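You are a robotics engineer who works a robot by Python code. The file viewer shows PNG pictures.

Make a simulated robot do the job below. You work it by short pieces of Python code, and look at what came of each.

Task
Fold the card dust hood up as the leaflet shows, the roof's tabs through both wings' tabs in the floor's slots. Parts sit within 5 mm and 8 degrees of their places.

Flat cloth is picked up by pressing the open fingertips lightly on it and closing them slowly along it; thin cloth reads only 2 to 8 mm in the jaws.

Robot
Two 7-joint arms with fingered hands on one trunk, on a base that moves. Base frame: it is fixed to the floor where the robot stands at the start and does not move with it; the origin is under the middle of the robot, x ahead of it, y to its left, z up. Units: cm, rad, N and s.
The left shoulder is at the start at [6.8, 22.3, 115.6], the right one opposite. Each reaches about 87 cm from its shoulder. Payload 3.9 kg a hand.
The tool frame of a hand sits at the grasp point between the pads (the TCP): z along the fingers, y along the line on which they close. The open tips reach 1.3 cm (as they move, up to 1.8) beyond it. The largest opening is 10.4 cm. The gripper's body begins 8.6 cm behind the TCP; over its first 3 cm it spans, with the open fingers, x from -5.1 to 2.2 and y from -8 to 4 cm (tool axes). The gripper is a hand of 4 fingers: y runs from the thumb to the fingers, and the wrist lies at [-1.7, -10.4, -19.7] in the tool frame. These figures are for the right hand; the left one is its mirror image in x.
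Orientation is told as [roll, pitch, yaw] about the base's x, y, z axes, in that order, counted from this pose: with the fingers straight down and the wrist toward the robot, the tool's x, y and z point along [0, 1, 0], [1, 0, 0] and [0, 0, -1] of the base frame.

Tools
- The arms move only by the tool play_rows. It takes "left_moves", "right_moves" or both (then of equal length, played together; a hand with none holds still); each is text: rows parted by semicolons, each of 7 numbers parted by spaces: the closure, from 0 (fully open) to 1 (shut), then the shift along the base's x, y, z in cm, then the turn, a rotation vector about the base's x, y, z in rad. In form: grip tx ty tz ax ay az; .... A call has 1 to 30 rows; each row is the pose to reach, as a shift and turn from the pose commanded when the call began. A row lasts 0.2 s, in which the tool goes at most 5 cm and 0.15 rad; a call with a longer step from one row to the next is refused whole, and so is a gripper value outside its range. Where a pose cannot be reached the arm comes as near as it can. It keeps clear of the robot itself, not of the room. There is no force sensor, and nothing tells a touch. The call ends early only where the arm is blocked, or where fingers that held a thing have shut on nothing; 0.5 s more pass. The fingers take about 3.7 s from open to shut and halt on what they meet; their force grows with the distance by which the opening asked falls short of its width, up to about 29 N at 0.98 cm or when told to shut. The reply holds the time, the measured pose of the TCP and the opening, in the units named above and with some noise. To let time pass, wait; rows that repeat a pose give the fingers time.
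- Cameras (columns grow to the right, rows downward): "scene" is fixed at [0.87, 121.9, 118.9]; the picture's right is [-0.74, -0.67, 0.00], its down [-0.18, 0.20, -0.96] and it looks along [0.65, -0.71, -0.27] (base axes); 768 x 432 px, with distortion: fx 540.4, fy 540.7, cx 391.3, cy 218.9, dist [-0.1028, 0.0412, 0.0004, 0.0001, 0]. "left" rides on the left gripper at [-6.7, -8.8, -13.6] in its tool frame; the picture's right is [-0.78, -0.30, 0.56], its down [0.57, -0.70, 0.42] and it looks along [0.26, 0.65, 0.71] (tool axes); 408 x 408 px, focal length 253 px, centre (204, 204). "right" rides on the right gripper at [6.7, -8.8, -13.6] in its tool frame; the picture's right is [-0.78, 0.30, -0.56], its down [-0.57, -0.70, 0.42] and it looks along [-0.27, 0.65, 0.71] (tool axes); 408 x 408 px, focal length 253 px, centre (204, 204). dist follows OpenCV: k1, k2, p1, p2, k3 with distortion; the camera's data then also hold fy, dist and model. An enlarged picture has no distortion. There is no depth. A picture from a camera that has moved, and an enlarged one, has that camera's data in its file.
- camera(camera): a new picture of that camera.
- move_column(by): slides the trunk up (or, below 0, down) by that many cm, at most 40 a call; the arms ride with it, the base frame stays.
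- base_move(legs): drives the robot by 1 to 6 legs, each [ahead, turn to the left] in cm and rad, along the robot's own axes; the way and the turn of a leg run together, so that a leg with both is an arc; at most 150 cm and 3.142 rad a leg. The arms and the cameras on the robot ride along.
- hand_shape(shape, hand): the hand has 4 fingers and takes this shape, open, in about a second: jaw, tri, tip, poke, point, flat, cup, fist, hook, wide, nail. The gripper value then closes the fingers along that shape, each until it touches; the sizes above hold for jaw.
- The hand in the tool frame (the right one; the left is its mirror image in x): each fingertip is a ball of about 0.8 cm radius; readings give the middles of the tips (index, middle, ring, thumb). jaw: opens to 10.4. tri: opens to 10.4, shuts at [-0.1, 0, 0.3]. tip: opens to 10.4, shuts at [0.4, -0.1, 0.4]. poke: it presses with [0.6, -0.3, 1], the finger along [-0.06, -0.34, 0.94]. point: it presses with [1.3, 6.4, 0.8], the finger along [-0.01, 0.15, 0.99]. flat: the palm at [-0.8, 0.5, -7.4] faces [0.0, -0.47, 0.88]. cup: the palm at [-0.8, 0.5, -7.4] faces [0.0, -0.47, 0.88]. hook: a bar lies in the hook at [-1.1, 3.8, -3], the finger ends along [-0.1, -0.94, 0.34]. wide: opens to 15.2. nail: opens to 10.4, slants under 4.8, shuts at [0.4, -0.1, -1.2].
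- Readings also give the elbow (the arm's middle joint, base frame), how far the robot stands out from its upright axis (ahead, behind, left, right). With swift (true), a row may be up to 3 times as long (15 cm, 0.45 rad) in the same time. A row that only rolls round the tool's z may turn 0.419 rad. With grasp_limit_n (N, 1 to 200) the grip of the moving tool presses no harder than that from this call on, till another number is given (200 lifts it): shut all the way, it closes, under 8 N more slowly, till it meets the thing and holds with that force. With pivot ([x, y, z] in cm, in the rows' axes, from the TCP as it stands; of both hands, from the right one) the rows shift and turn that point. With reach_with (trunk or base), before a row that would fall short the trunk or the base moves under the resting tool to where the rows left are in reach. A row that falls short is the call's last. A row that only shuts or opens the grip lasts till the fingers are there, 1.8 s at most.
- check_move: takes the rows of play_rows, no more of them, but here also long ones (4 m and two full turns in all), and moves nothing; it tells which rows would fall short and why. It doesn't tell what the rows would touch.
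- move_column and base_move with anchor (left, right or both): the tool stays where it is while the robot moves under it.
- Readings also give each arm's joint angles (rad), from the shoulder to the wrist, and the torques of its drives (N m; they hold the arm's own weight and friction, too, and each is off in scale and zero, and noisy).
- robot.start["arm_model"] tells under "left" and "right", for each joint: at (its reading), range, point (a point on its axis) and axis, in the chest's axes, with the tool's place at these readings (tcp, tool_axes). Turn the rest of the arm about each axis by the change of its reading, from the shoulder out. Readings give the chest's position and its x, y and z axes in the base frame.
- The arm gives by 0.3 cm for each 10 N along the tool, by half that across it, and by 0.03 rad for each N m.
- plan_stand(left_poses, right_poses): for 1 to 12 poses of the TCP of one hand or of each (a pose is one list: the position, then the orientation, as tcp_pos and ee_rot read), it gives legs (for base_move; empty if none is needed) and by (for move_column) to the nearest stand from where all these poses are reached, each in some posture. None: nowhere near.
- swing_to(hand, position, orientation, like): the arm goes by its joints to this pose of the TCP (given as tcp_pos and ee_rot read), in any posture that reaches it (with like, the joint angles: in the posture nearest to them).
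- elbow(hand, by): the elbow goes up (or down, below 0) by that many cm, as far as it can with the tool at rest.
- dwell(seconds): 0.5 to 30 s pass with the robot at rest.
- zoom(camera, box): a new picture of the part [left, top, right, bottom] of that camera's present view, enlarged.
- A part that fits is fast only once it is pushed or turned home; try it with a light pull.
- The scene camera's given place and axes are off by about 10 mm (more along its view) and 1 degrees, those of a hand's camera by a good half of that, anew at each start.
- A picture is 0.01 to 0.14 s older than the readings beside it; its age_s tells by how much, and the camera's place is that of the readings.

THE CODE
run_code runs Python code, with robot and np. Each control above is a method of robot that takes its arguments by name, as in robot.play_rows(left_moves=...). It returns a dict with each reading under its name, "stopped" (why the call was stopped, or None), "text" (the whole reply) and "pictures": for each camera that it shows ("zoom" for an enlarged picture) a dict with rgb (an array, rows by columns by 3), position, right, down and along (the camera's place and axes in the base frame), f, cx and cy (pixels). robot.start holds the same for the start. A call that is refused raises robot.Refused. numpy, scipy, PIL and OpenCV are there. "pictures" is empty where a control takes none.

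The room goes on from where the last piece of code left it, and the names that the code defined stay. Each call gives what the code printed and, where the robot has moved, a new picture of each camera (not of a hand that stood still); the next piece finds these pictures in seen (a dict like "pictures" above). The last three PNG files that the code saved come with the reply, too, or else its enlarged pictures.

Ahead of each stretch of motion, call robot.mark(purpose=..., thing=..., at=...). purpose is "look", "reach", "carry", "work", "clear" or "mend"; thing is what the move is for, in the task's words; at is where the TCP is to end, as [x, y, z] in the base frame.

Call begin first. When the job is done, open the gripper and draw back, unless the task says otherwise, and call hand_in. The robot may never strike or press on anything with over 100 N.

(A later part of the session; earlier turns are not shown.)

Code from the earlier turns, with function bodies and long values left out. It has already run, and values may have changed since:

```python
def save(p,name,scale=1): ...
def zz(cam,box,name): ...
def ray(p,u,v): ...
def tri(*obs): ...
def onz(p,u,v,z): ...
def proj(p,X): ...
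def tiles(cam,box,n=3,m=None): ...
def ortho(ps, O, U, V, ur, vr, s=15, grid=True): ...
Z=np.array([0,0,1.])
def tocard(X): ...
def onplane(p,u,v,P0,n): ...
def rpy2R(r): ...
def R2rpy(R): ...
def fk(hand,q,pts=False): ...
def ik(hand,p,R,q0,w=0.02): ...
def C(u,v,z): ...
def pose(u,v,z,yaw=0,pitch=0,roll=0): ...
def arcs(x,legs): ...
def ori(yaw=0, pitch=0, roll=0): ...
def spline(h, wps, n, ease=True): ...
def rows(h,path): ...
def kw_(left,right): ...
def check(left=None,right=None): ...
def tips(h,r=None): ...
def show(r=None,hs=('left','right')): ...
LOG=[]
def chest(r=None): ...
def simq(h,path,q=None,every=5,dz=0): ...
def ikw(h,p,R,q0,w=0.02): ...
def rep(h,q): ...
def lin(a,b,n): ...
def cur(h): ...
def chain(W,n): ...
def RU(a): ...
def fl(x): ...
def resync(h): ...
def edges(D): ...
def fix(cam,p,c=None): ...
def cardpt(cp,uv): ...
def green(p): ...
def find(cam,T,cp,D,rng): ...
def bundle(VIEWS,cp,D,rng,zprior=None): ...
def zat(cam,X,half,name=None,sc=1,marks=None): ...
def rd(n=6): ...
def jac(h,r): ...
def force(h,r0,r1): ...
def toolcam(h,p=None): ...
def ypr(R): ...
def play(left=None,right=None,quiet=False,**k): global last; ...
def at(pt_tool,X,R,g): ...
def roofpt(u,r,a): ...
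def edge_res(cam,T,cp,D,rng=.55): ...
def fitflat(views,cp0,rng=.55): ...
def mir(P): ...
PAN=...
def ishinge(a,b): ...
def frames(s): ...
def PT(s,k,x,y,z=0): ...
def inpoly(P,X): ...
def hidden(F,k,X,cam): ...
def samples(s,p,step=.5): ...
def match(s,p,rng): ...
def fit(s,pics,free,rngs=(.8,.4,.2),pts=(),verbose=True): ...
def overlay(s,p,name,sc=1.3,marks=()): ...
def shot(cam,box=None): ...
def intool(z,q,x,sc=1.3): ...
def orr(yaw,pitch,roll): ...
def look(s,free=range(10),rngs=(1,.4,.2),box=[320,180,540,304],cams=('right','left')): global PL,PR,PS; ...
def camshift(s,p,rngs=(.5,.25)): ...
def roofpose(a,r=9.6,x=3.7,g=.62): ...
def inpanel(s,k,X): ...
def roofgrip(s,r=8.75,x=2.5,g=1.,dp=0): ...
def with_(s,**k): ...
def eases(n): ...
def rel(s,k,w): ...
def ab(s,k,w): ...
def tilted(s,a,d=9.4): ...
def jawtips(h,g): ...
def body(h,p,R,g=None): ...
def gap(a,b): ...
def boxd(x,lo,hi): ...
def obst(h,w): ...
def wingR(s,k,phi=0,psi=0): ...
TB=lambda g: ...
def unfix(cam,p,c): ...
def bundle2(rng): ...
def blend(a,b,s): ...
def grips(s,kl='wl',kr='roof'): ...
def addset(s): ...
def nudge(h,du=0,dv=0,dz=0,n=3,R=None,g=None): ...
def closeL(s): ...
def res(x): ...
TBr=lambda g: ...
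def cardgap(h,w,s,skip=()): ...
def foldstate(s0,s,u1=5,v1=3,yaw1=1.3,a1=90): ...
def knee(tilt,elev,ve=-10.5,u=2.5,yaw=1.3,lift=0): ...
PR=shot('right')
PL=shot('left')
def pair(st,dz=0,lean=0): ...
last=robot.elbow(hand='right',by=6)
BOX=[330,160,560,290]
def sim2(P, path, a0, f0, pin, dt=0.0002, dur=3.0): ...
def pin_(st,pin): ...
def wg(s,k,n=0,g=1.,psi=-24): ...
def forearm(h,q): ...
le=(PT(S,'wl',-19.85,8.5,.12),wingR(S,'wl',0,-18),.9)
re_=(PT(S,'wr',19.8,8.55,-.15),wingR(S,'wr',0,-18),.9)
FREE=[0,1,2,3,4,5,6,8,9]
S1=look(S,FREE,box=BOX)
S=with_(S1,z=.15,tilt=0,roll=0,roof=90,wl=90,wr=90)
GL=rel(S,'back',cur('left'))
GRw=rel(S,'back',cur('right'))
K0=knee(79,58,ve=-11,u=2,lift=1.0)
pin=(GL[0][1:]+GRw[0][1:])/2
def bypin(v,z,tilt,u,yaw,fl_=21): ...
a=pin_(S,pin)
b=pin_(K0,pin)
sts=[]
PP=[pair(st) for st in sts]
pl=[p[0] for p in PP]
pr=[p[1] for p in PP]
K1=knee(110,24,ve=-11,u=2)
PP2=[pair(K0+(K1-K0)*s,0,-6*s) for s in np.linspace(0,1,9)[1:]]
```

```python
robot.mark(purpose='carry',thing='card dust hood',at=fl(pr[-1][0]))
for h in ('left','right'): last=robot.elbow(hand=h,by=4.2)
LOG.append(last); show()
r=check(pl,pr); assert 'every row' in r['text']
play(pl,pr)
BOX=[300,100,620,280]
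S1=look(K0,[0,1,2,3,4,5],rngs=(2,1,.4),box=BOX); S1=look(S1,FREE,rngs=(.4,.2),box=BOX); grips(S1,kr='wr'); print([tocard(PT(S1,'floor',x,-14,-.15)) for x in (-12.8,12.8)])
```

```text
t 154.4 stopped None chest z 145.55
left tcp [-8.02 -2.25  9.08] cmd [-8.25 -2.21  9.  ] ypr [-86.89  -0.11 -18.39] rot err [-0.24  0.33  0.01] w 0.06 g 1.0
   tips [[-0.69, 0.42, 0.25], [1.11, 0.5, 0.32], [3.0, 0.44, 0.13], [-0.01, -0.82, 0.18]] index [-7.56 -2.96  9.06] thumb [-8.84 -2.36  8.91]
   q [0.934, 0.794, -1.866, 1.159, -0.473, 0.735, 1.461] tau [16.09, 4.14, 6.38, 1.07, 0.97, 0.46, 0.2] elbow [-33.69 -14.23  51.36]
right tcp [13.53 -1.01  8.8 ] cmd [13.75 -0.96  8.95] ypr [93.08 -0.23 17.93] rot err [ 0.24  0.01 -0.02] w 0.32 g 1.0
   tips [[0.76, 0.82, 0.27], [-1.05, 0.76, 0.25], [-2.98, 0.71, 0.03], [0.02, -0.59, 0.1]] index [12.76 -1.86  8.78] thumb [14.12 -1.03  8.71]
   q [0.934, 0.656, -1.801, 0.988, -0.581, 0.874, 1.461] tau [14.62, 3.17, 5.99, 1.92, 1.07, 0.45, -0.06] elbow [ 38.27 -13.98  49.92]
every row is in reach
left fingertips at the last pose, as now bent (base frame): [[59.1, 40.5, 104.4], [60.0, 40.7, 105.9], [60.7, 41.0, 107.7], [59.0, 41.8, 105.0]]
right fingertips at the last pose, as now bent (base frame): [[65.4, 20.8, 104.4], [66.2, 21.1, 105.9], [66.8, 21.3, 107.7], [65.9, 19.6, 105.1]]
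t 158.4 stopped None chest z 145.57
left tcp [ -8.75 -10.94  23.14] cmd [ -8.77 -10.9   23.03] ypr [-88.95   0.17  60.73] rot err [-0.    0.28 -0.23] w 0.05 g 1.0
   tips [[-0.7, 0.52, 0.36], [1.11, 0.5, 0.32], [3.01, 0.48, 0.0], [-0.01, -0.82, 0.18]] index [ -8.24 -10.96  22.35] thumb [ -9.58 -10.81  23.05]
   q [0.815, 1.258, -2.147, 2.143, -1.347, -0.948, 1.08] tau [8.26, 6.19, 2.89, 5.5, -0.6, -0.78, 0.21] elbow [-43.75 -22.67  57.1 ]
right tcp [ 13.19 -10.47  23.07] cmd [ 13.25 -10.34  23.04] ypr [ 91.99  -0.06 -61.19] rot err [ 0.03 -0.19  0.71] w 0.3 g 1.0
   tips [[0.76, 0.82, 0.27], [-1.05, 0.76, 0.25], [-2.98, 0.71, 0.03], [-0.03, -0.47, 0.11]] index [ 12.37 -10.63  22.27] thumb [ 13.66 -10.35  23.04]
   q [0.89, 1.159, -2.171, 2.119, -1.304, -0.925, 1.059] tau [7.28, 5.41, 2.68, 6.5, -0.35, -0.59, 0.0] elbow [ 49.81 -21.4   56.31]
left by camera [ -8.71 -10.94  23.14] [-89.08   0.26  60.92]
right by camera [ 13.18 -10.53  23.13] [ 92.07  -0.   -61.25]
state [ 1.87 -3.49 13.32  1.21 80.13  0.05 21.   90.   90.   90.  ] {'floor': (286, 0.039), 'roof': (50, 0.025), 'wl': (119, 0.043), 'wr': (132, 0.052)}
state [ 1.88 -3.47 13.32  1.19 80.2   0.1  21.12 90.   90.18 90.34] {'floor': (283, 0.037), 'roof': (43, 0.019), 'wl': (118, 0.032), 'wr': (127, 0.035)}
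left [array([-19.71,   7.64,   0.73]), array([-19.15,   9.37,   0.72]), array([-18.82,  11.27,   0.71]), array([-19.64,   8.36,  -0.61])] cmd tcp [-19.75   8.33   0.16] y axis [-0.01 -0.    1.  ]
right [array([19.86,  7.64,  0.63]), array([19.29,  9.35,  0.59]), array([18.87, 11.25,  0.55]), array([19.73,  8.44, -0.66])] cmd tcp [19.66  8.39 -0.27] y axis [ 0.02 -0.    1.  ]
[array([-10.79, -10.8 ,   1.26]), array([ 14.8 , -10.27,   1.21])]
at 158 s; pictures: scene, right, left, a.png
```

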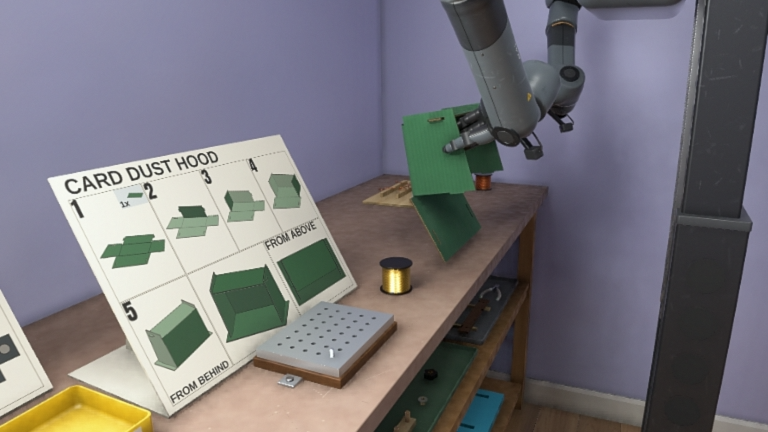

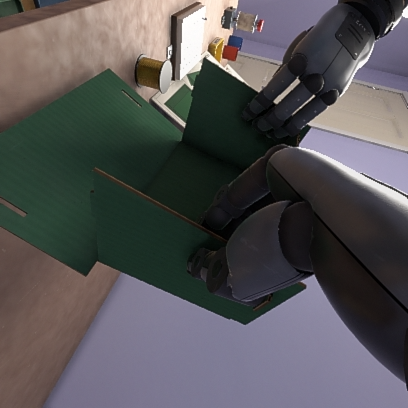

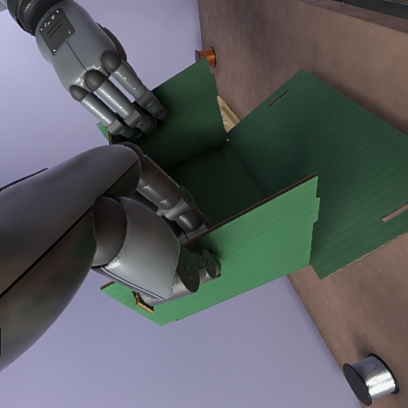

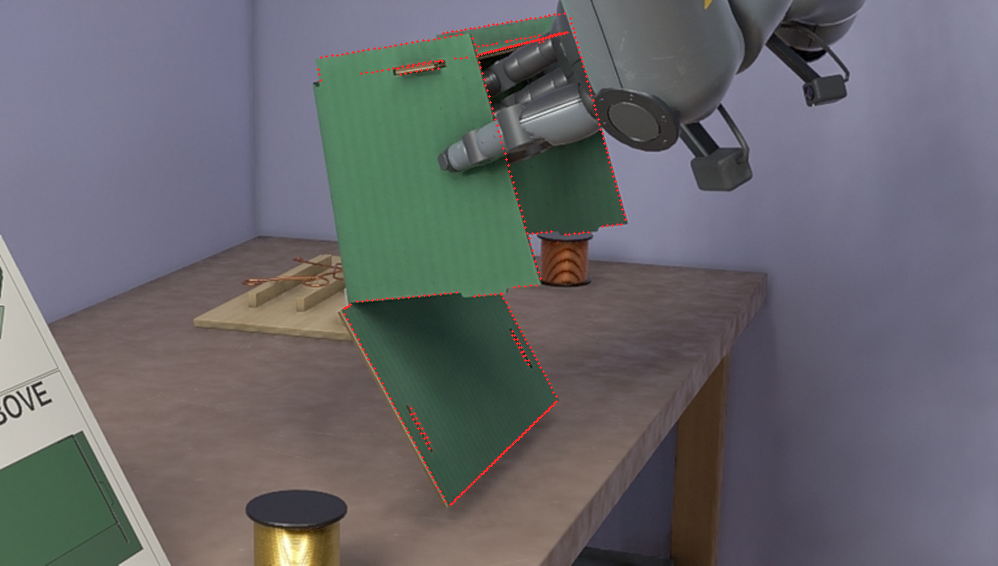

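```python
addset(S1)
Sx=with_(S1,roll=0); GL=rel(Sx,'back',cur('left')); GRw=rel(Sx,'back',cur('right')); pin=(GL[0][1:]+GRw[0][1:])/2
from scipy.optimize import brentq
def byfold(f,off,ve=-10.65,u=1.88,yaw=1.2):
    e=brentq(lambda e:pin_(knee(e+f,e,ve,u,yaw),pin)[0]-ve-off,-10,80); return knee(e+f,e,ve,u,yaw)
fs=np.array([21.1,24,29,35,41,47,53,58,62,64]); offs=lambda f:np.interp(f,[21,60,88],[0,.7,1.4])
sts=[byfold(f,offs(f)) for f in fs]; sts=[Sx+(sts[0]-Sx)*.4]+sts
for f in (21,40,64,85,88): st=byfold(f,offs(f)); print(f,st[4].round(1),pin_(st,pin))
lag=lambda f:-np.interp(f,[50,88],[0,6])
PP=[pair(st,0,lag(st[6])) for st in sts]; pl=[p[0] for p in PP]; pr=[p[1] for p in PP]
robot.mark(purpose='work',thing='back',at=fl(pair(byfold(88,1.4))[1][0]))
r=check(pl,pr); assert 'every row' in r['text']
play(pl,pr); print(sts[-1])
BOX=[320,140,600,298]
S1=look(sts[-1],[0,1,2,3,4,6],rngs=(2,1,.4),box=BOX); S1=look(S1,FREE,rngs=(.4,.2),box=BOX); grips(S1,kr='wr'); print([tocard(PT(S1,'floor',x,-14,-.15)) for x in (-12.8,12.8)])
```

```text
21 80.2 [-10.65  21.88]
40 89.9 [-10.31  19.22]
64 101.9 [-9.85 15.12]
85 111.7 [-9.32 10.98]
88 113.1 [-9.25 10.35]
every row is in reach
left fingertips at the last pose, as now bent (base frame): [[60.2, 40.6, 96.5], [60.5, 40.7, 98.2], [60.5, 40.7, 100.2], [59.8, 42.0, 97.2]]
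right fingertips at the last pose, as now bent (base frame): [[66.4, 21.1, 96.5], [66.6, 21.2, 98.3], [66.6, 21.2, 100.2], [66.7, 19.8, 97.2]]
t 160.9 stopped None chest z 145.61
left tcp [-8.69 -9.98 15.35] cmd [ -8.7  -10.12  15.1 ] ypr [-88.78   0.11  80.27] rot err [-0.02  0.27 -0.1 ] w 0.06 g 1.0
   tips [[-0.65, 0.37, 0.35], [1.11, 0.5, 0.32], [3.04, 0.4, 0.05], [-0.01, -0.82, 0.18]] index [-8.33 -9.74 14.65] thumb [-9.51 -9.82 15.31]
   q [0.595, 0.911, -2.077, 1.62, -1.548, -1.269, 1.115] tau [5.8, 3.71, 1.26, 4.64, -0.71, -0.03, 0.38] elbow [-38.54 -22.7   47.48]
right tcp [13.29 -9.66 15.35] cmd [13.32 -9.57 15.14] ypr [ 91.87  -0.23 -81.02] rot err [ 0.32 -0.41  0.55] w 0.37 g 1.0
   tips [[0.68, 0.84, 0.16], [-1.05, 0.76, 0.25], [-3.0, 0.95, 0.03], [-0.03, -0.47, 0.11]] index [12.45 -9.63 14.66] thumb [13.76 -9.53 15.36]
   q [0.661, 0.838, -2.112, 1.592, -1.541, -1.241, 1.119] tau [4.71, 3.77, 1.24, 3.75, -0.13, -0.05, 0.18] elbow [ 44.43 -22.07  46.81]
left by camera [ -8.54 -10.04  15.36] [-88.87   0.21  80.4 ]
right by camera [13.26 -9.55 15.35] [ 92.01  -0.06 -81.08]
[  1.88   0.39   8.75   1.2  101.94   0.    64.    90.    90.    90.  ]
state [  1.97   0.36   8.62   1.17 100.17   0.    62.21  90.    90.    90.  ] {'floor': (318, 0.053), 'roof': (25, 0.017), 'wl': (103, 0.064), 'wr': (93, 0.09)}
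state [  1.96   0.35   8.65   1.31 100.15  -0.22  62.    90.    90.05  90.48] {'floor': (318, 0.045), 'roof': (27, 0.019), 'wl': (100, 0.046), 'wr': (92, 0.05)}
left [array([-19.69,   7.7 ,   0.65]), array([-19.12,   9.37,   0.79]), array([-18.72,  11.28,   0.71]), array([-19.63,   8.37,  -0.54])] cmd tcp [-19.92   8.2    0.12] y axis [-0.01 -0.01  1.  ]
right [array([19.9 ,  7.66,  0.68]), array([19.25,  9.26,  0.6 ]), array([18.83, 11.18,  0.78]), array([19.69,  8.34, -0.63])] cmd tcp [19.88  8.14 -0.23] y axis [0.02 0.01 1.  ]
[array([-10.55, -10.86,  -0.17]), array([ 15.04, -10.27,  -0.07])]
at 161 s; pictures: scene, right, left, a.png
```

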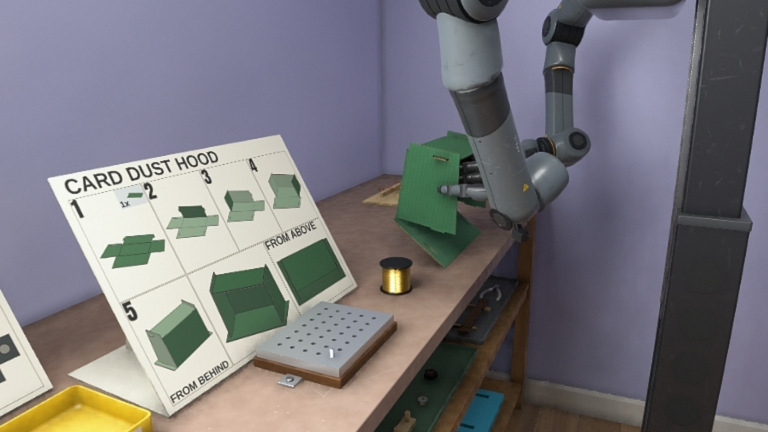

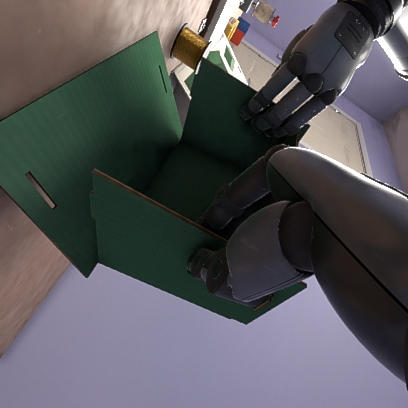

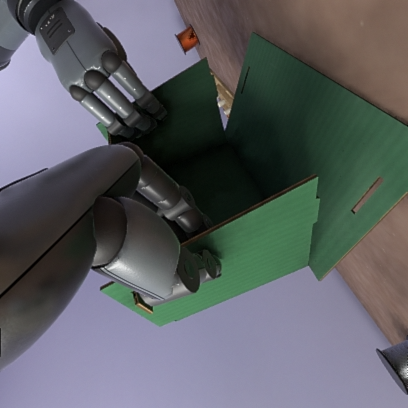

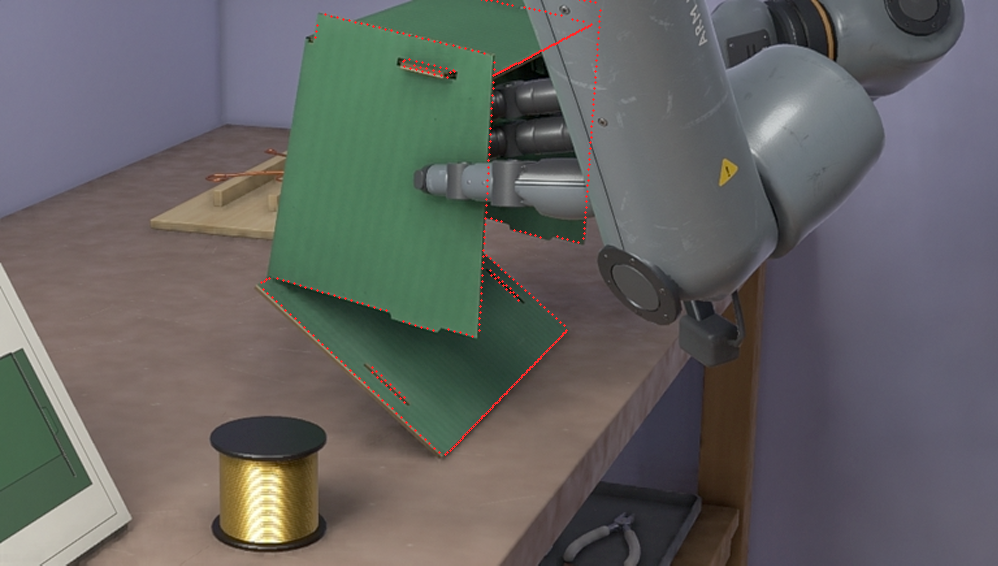

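```python
sts=[byfold(f,offs(f)) for f in (66.5,71,76,80.5,84,86.5,88)]
PP=[pair(st,0,lag(st[6])) for st in sts]; pl=[p[0] for p in PP]; pr=[p[1] for p in PP]
print(obst('left',pl[-1]),obst('right',pr[-1]))
r=check(pl,pr); assert 'every row' in r['text']
play(pl,pr); print(sts[-1])
BOX=[350,160,570,284]
S1=look(byfold(86,1.4),[0,1,2,3,4,6],rngs=(1,.4),box=BOX); S1=look(S1,FREE,rngs=(.4,.2),box=BOX); grips(S1,kr='wr'); print([tocard(PT(S1,'floor',x,-14,-.15)) for x in (-12.8,12.8)])
def closeF(s):
    return zat('left',PT(s,'floor',-11,-9,.2),40,'b.png',2),zat('right',PT(s,'floor',11,-9,.2),40,'c.png',2)
z1,z2=closeF(S1)
```

```text
(5.3, 'cam', 'table') (4.6, 'cam', 'table')
every row is in reach
left fingertips at the last pose, as now bent (base frame): [[60.8, 40.9, 91.7], [60.9, 40.8, 93.5], [60.7, 40.9, 95.4], [60.4, 42.1, 92.4]]
right fingertips at the last pose, as now bent (base frame): [[66.9, 21.2, 91.8], [67.1, 21.3, 93.5], [66.8, 21.3, 95.5], [67.3, 20.0, 92.5]]
t 162.6 stopped None chest z 145.61
left tcp [-8.53 -9.46 10.45] cmd [-8.68 -9.51 10.32] ypr [-88.84   0.29  87.32] rot err [ 0.07  0.61 -0.16] w 0.05 g 1.0
   tips [[-0.68, 0.42, 0.3], [1.11, 0.5, 0.32], [2.95, 0.44, 0.01], [-0.01, -0.82, 0.18]] index [-8.12 -9.18  9.75] thumb [-9.35 -9.29 10.44]
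   q [0.492, 0.726, -2.037, 1.279, -1.614, -1.372, 1.19] tau [6.57, 3.03, 1.6, 3.6, -0.71, -0.77, 0.22] elbow [-34.83 -24.43  42.69]
right tcp [13.33 -9.01 10.45] cmd [13.34 -8.98 10.38] ypr [ 91.59  -0.29 -88.29] rot err [ 0.36 -0.31  0.26] w 0.37 g 1.0
   tips [[0.68, 0.84, 0.16], [-1.05, 0.76, 0.25], [-3.0, 0.95, 0.03], [-0.03, -0.47, 0.11]] index [12.48 -8.9   9.77] thumb [13.79 -8.89 10.47]
   q [0.546, 0.656, -2.077, 1.239, -1.62, -1.353, 1.203] tau [4.76, 2.02, 1.02, 3.42, -0.1, 0.4, 0.21] elbow [ 40.45 -24.02  42.6 ]
left by camera [-8.51 -9.48 10.5 ] [-88.74   0.35  87.35]
right by camera [13.28 -9.15 10.58] [ 91.73  -0.2  -88.42]
[  1.88   2.03   6.07   1.2  113.08   0.    88.    90.    90.    90.  ]
state [  1.96   1.37   4.65   1.12 104.95   0.    86.04  90.    90.    90.  ] {'floor': (289, 0.053), 'roof': (24, 0.016), 'wl': (92, 0.075), 'wr': (72, 0.077)}
state [  1.97   1.37   4.67   1.17 104.94  -0.04  85.8   90.    90.32  90.62] {'floor': (287, 0.042), 'roof': (24, 0.009), 'wl': (90, 0.019), 'wr': (70, 0.019)}
left [array([-19.7 ,   7.64,   0.66]), array([-19.14,   9.34,   0.76]), array([-18.88,  11.19,   0.71]), array([-19.6 ,   8.33,  -0.57])] cmd tcp [-19.85   8.22   0.08] y axis [-0.01 -0.01  1.  ]
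right [array([19.92,  7.79,  0.66]), array([19.34,  9.42,  0.58]), array([19.  , 11.35,  0.76]), array([19.74,  8.47, -0.65])] cmd tcp [19.75  8.24 -0.26] y axis [0.02 0.01 1.  ]
[array([-10.55, -12.06,  -0.07]), array([ 15.04, -11.54,  -0.06])]
at 163 s; pictures: scene, right, left, a.png, b.png, c.png
```

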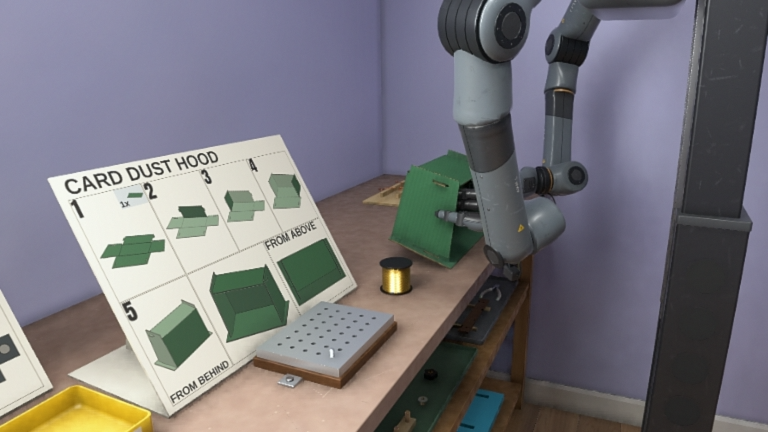

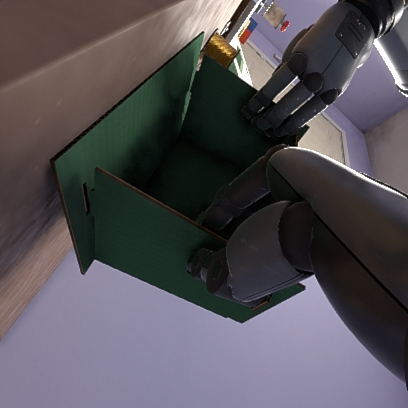

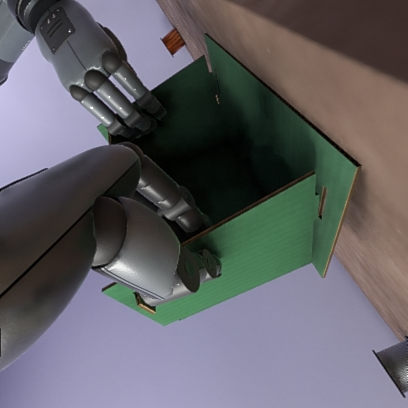

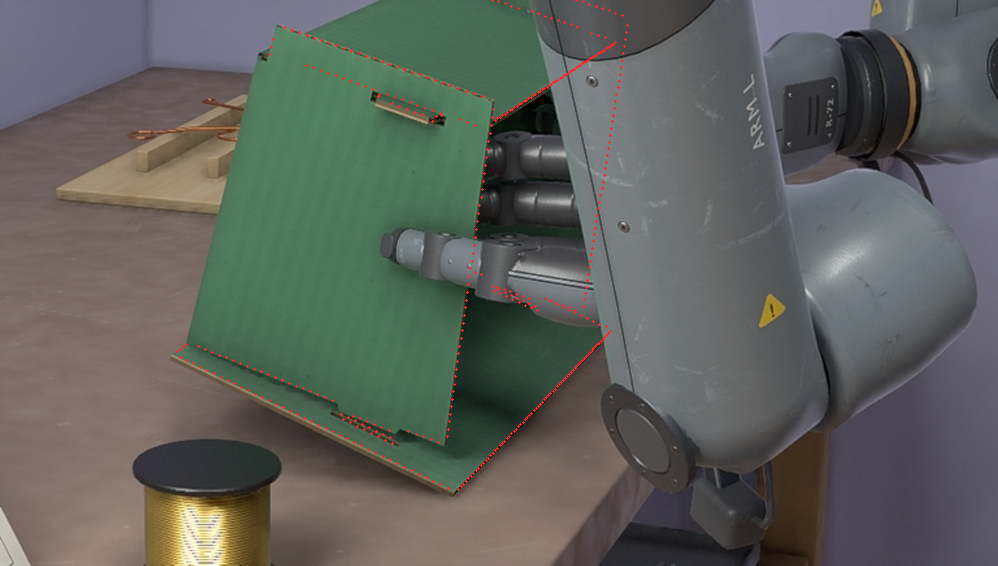

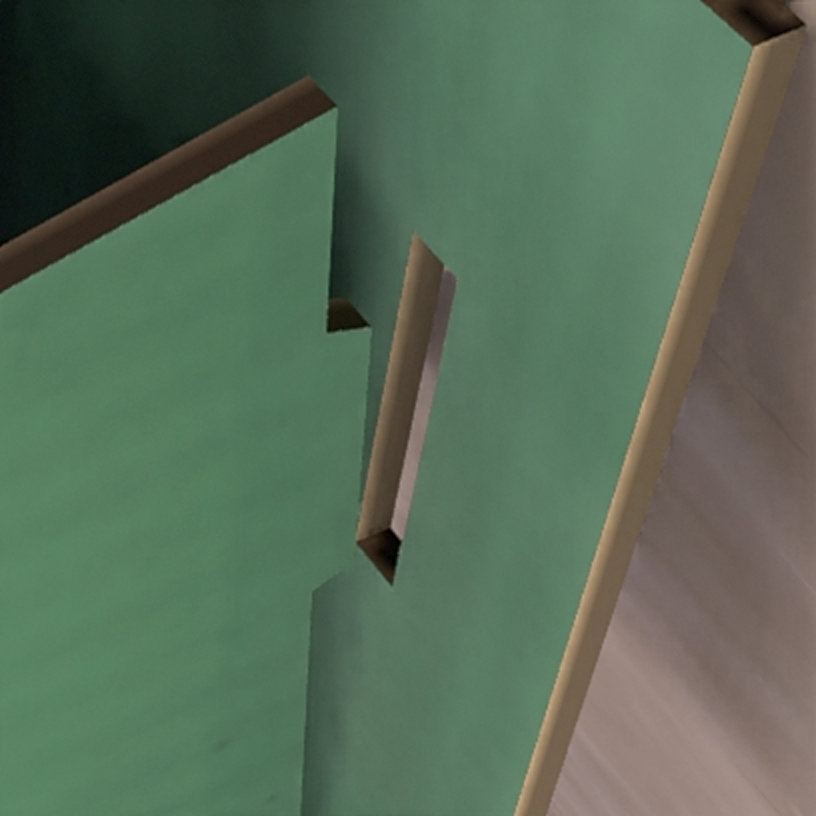

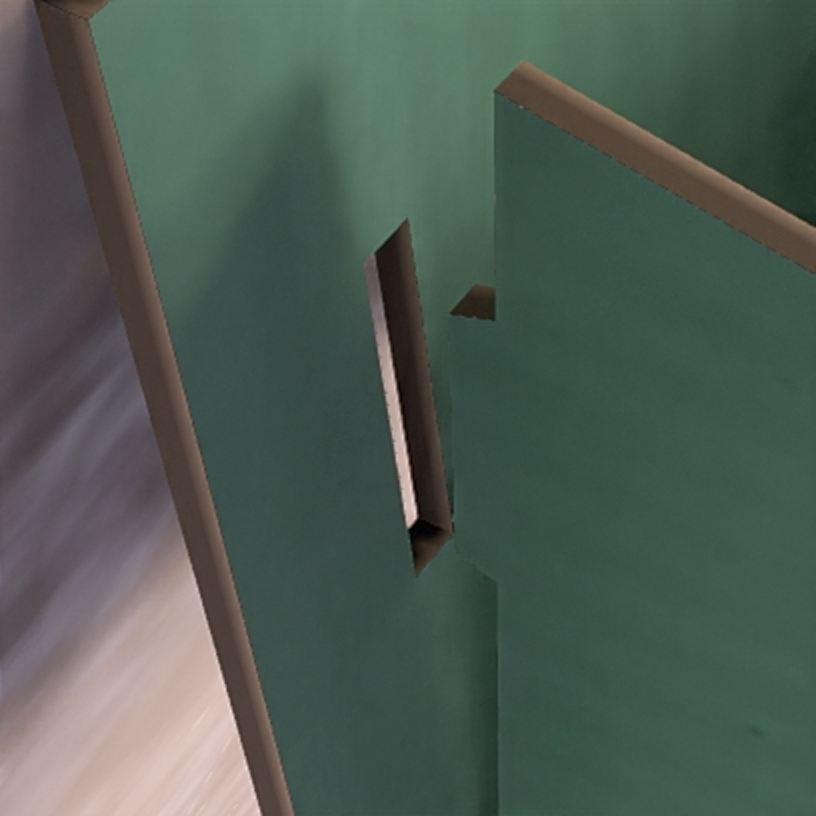

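```python
import inspect
print(S1, pin)
show()
S1=look(S1,FREE,box=BOX)
print(np.round(S1,2))
closeF(S1)
```

```text
[  1.97   1.37   4.67   1.17 104.94  -0.04  85.8   90.    90.32  90.62] [8.36 8.7 ]
t 162.6 stopped None chest z 145.61
left tcp [-8.53 -9.46 10.45] cmd [-8.68 -9.51 10.32] ypr [-88.84   0.29  87.32] rot err [ 0.07  0.61 -0.16] w 0.05 g 1.0
   tips [[-0.68, 0.42, 0.3], [1.11, 0.5, 0.32], [2.95, 0.44, 0.01], [-0.01, -0.82, 0.18]] index [-8.12 -9.18  9.75] thumb [-9.35 -9.29 10.44]
   q [0.492, 0.726, -2.037, 1.279, -1.614, -1.372, 1.19] tau [6.57, 3.03, 1.6, 3.6, -0.71, -0.77, 0.22] elbow [-34.83 -24.43  42.69]
right tcp [13.33 -9.01 10.45] cmd [13.34 -8.98 10.38] ypr [ 91.59  -0.29 -88.29] rot err [ 0.36 -0.31  0.26] w 0.37 g 1.0
   tips [[0.68, 0.84, 0.16], [-1.05, 0.76, 0.25], [-3.0, 0.95, 0.03], [-0.03, -0.47, 0.11]] index [12.48 -8.9   9.77] thumb [13.79 -8.89 10.47]
   q [0.546, 0.656, -2.077, 1.239, -1.62, -1.353, 1.203] tau [4.76, 2.02, 1.02, 3.42, -0.1, 0.4, 0.21] elbow [ 40.45 -24.02  42.6 ]
state [  1.97   1.37   4.67   1.16 104.95  -0.03  85.81  90.    90.37  90.59] {'floor': (288, 0.041), 'roof': (25, 0.011), 'wl': (89, 0.019), 'wr': (69, 0.02)}
[  1.97   1.37   4.67   1.16 104.95  -0.03  85.81  90.    90.37  90.59]
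at 163 s; pictures: a.png, b.png, c.png
```

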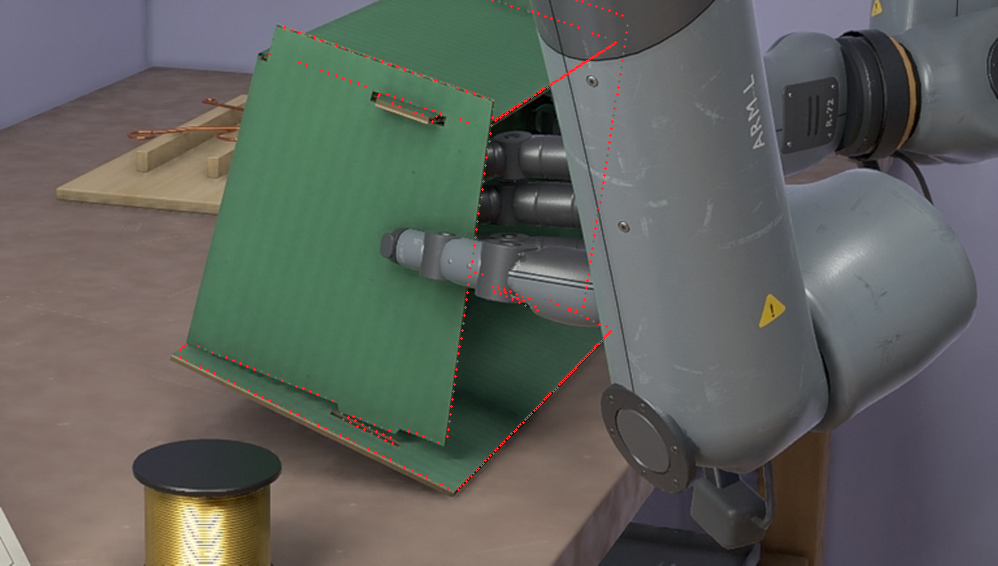

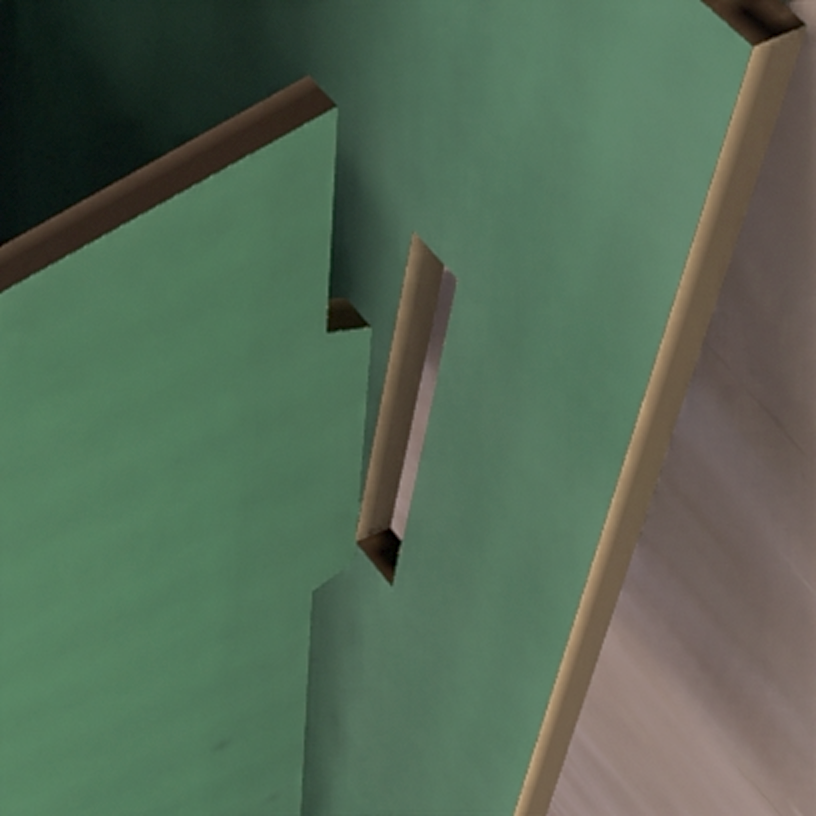

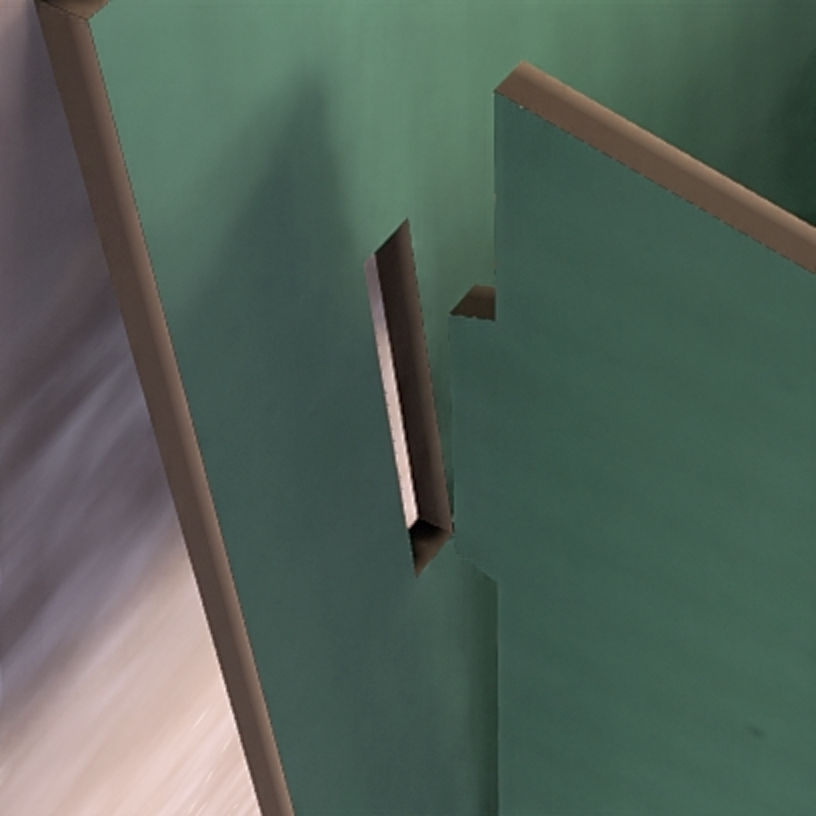

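```python
grips(S1,kr='wr')
for h in ('left','right'):
    p,R=toolcam(h); print(h,inpanel(S1,'back',p),[inpanel(S1,'back',p+R@t) for t in np.array(last[h+'_fingertips'])])
print(tocard(PT(S1,'floor',0,-14,0)))
st0=knee(S1[4],S1[4]-S1[6],-11.86,1.97,1.17); print(st0)
GL2=rel(st0,'back',cur('left')); GR2=rel(st0,'back',cur('right')); print(GL2[0],GR2[0])
def pair2(st,dz=0,lean=0):
    out=[]
    for G in (GL2,GR2):
        a=ab(st,'back',G); b=ab(with_(st,tilt=st[4]+lean),'back',G); out.append((a[0]+dz*Z,b[1],1.))
    return out
e0=S1[4]-S1[6]; pl=[];pr=[]
for s_ in eases(9):
    e=e0*(1-s_); f=S1[6]+(86.8-S1[6])*s_; st=knee(e+f,e,-11.86,1.97,1.17); a,b=pair2(st); pl.append(a); pr.append(b)
    print(round(e,1),round(f,1),tocard(a[0]),ypr(a[1]),tocard(b[0]),obst('left',a),obst('right',b))
check(pl,pr)
```

```text
left [array([-19.7 ,   7.64,   0.66]), array([-19.14,   9.34,   0.76]), array([-18.88,  11.19,   0.71]), array([-19.6 ,   8.32,  -0.57])] cmd tcp [-19.85   8.22   0.08] y axis [-0.01 -0.01  1.  ]
right [array([19.91,  7.79,  0.66]), array([19.33,  9.42,  0.58]), array([18.99, 11.35,  0.76]), array([19.73,  8.47, -0.65])] cmd tcp [19.74  8.24 -0.26] y axis [0.02 0.01 1.  ]
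left [-10.7    8.38   8.77] [array([-10.28,   7.64,   8.69]), array([-10.19,   9.34,   8.13]), array([-10.24,  11.19,   7.87]), array([-11.52,   8.32,   8.6 ])]
right [11.1   8.48  8.86] [array([10.25,  7.79,  8.91]), array([10.34,  9.42,  8.33]), array([10.16, 11.35,  7.98]), array([11.56,  8.47,  8.74])]
[  2.24 -11.85   0.08]
[  1.97   1.37   4.73   1.17 104.95   0.    85.81  90.    90.    90.  ]
[-10.87   8.15   8.86] [11.16  8.18  8.76]
17.9 85.9 [-8.68 -9.3  10.25] [-88.68   0.04  86.7 ] [13.34 -8.76 10.31] (5.3, 'cam', 'table') (4.6, 'cam', 'table')
16.0 86.0 [-8.69 -8.98 10.14] [-88.68   0.04  84.9 ] [13.34 -8.44 10.19] (5.4, 'cam', 'table') (4.8, 'cam', 'table')
13.6 86.1 [-8.69 -8.58  9.98] [-88.68   0.05  82.64] [13.33 -8.04 10.02] (5.6, 'cam', 'table') (4.9, 'cam', 'table')
10.9 86.2 [-8.7  -8.14  9.78] [-88.68   0.06  80.12] [13.33 -7.6   9.82] (5.7, 'cam', 'table') (5.1, 'cam', 'table')
8.2 86.4 [-8.7  -7.7   9.56] [-88.68   0.06  77.5 ] [13.32 -7.15  9.6 ] (5.9, 'cam', 'table') (5.3, 'cam', 'table')
5.5 86.5 [-8.71 -7.29  9.32] [-88.69   0.07  74.98] [13.31 -6.74  9.36] (6.0, 'cam', 'table') (5.5, 'cam', 'table')
3.2 86.6 [-8.72 -6.93  9.09] [-88.69   0.08  72.72] [13.31 -6.38  9.13] (6.2, 'cam', 'table') (5.7, 'cam', 'table')
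1.2 86.7 [-8.72 -6.65  8.9 ] [-88.69   0.08  70.91] [13.3  -6.1   8.93] (6.3, 'cam', 'table') (5.9, 'cam', 'table')
0.0 86.8 [-8.73 -6.47  8.77] [-88.69   0.08  69.73] [13.3  -5.92  8.8 ] (6.4, 'cam', 'table') (6.0, 'cam', 'table')
every row is in reach
left fingertips at the last pose, as now bent (base frame): [[63.6, 41.7, 90.1], [64.2, 41.8, 91.8], [64.5, 42.0, 93.7], [63.3, 43.0, 90.8]]
right fingertips at the last pose, as now bent (base frame): [[69.6, 22.1, 90.2], [70.3, 22.3, 91.8], [70.6, 22.5, 93.7], [70.2, 20.9, 90.8]]
at 163 s; pictures: scene
```

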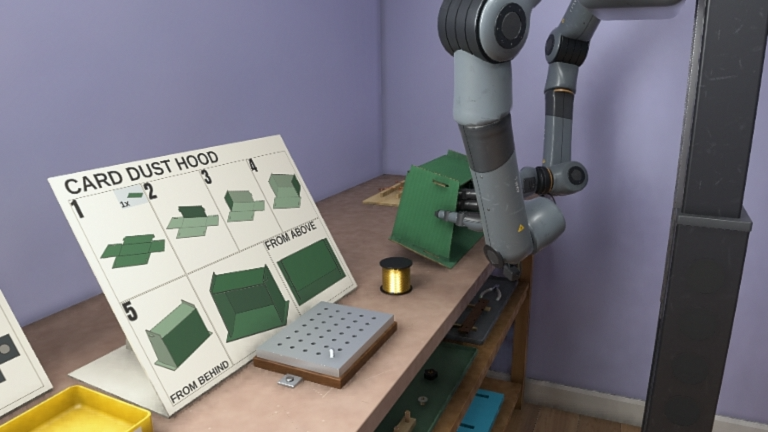

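```python
robot.mark(purpose='work',thing='card dust hood: set it flat on its floor',at=fl(pr[-1][0]))
r0=last
r=play(pl,pr)
S2=look(st,FREE,box=BOX); print(np.round(S2,2)); grips(S2,kr='wr'); print(force('left',r0,r),force('right',r0,r))
closeF(S2)
```

```text
t 164.9 stopped None chest z 145.48
left tcp [-8.55 -6.65  8.94] cmd [-8.73 -6.47  8.77] ypr [-88.84   0.4   69.27] rot err [ 0.16  0.54 -0.14] w 0.05 g 1.0
   tips [[-0.68, 0.42, 0.3], [1.11, 0.5, 0.32], [2.95, 0.44, 0.01], [-0.01, -0.82, 0.18]] index [-8.14 -6.6   8.19] thumb [-9.37 -6.5   8.87]
   q [0.637, 0.827, -2.065, 1.45, -1.464, -1.079, 1.325] tau [8.49, 4.12, 2.19, 3.01, -0.27, -0.37, 0.23] elbow [-36.84 -21.36  46.27]
right tcp [13.37 -6.18  8.89] cmd [13.3  -5.92  8.8 ] ypr [ 91.76  -0.29 -70.02] rot err [ 0.28 -0.2   0.45] w 0.38 g 1.0
   tips [[0.68, 0.84, 0.16], [-1.05, 0.76, 0.25], [-3.0, 0.95, 0.03], [0.08, -0.48, 0.12]] index [12.53 -6.29  8.2 ] thumb [13.85 -6.08  8.77]
   q [0.695, 0.752, -2.105, 1.412, -1.471, -1.061, 1.346] tau [7.23, 4.63, 1.62, 3.39, 0.26, 0.22, 0.14] elbow [ 42.75 -20.54  45.98]
left by camera [-8.62 -6.63  8.95] [-88.74   0.42  69.23]
right by camera [13.39 -6.27  8.98] [ 91.94  -0.26 -70.07]
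state [ 2.09  1.95  0.11  1.08 86.93 -0.02 86.77 90.   89.74 90.66] {'floor': (258, 0.037), 'roof': (31, 0.015), 'wl': (101, 0.045), 'wr': (78, 0.014)}
[ 2.09  1.95  0.11  1.08 86.93 -0.02 86.77 90.   89.74 90.66]
left [array([-19.76,   7.65,   0.58]), array([-19.19,   9.34,   0.67]), array([-18.93,  11.19,   0.62]), array([-19.68,   8.33,  -0.66])] cmd tcp [-19.66   8.22   0.06] y axis [ 0.01 -0.01  1.  ]
right [array([19.96,  7.71,  0.59]), array([19.37,  9.34,  0.52]), array([19.02, 11.27,  0.71]), array([19.79,  8.29, -0.72])] cmd tcp [19.53  8.24 -0.15] y axis [0.03 0.   1.  ]
[-1.06 -3.35  3.45] [-1.22 -1.93 -0.22]
at 165 s; pictures: scene, right, left, a.png, b.png, c.png
```

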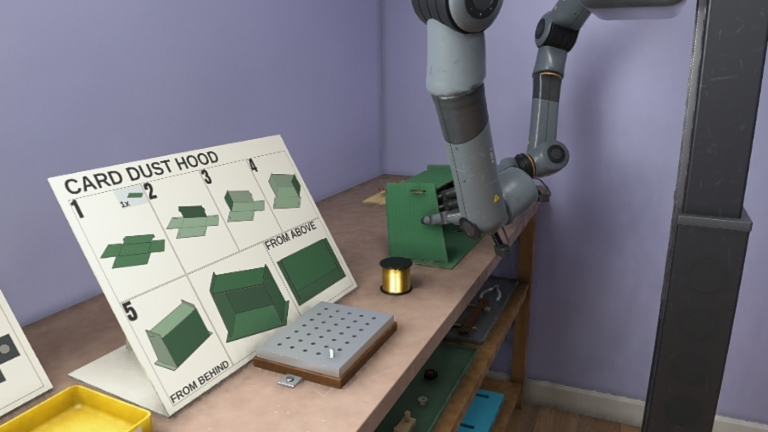

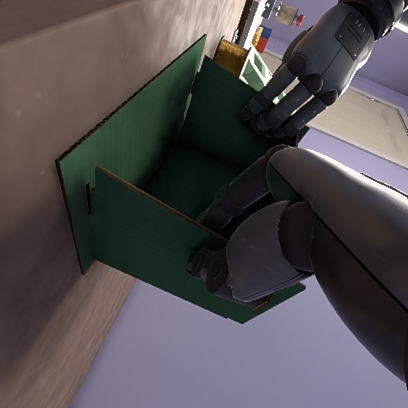

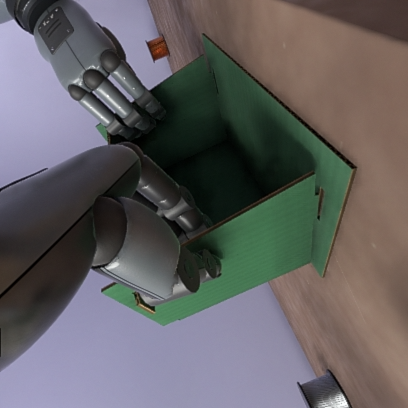

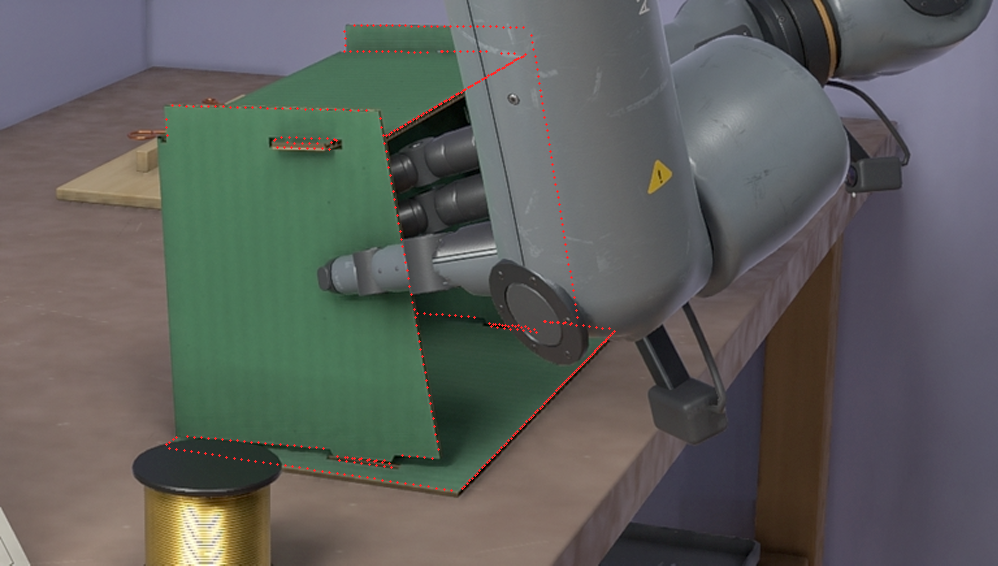

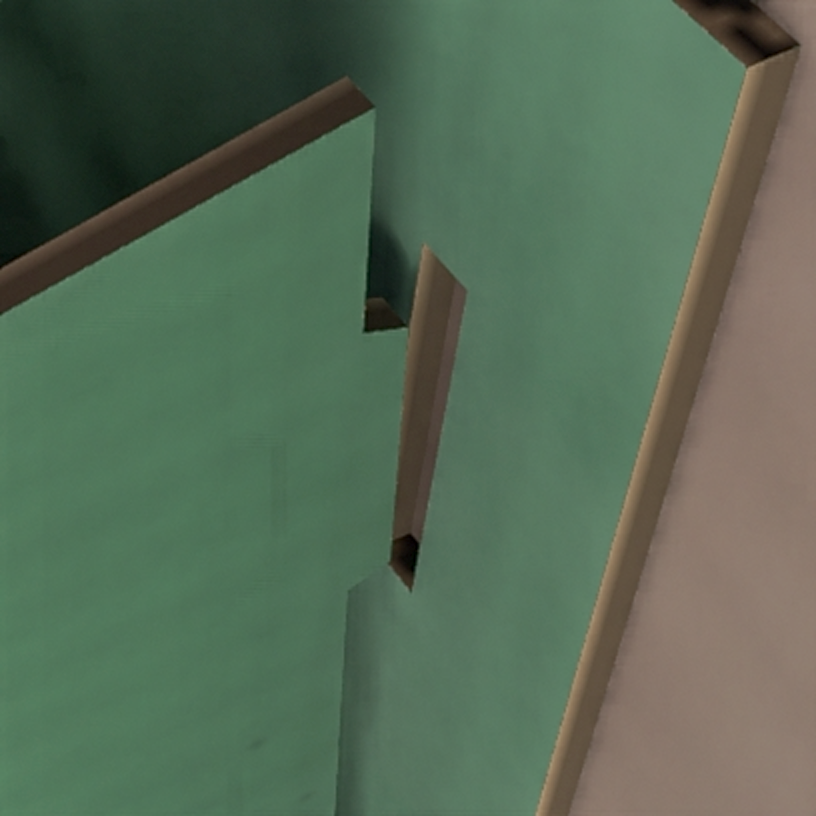

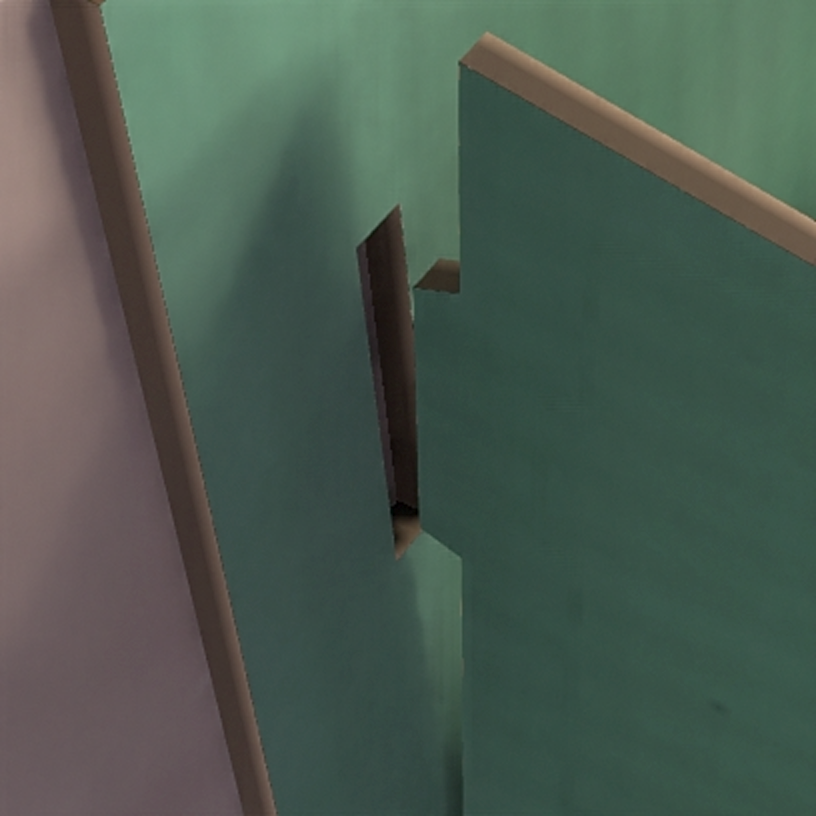

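```python
print(PAN['wl'],PAN['floor'])
zat('right',PT(S2,'floor',-11,-9,.2),25,'b.png',2); zat('left',PT(S2,'floor',11,-9,.2),25,'c.png',2); zat('scene',PT(S2,'floor',-11,-9,.2),20,'a.png',2)
```

```text
[[(-11, 13.8), (-11.4, 13.8), (-11.4, 15.5), (-21.42, 15.5), (-23.6, 0.18), (-21.5, 0.18), (-21.35, -0.15), (-18.65, -0.15), (-18.5, 0.18), (-11, 0.18)], [(-19.7, 13.78), (-19.7, 14.22), (-16.3, 14.22), (-16.3, 13.78)]] [[(-12.8, 0), (-12.8, -14), (12.8, -14), (12.8, 0), (11, 0), (-11, 0)], [(10.78, -10.7), (10.78, -7.3), (11.22, -7.3), (11.22, -10.7)], [(-11.22, -10.7), (-11.22, -7.3), (-10.78, -7.3), (-10.78, -10.7)]]
at 165 s; pictures: b.png, c.png, a.png
```

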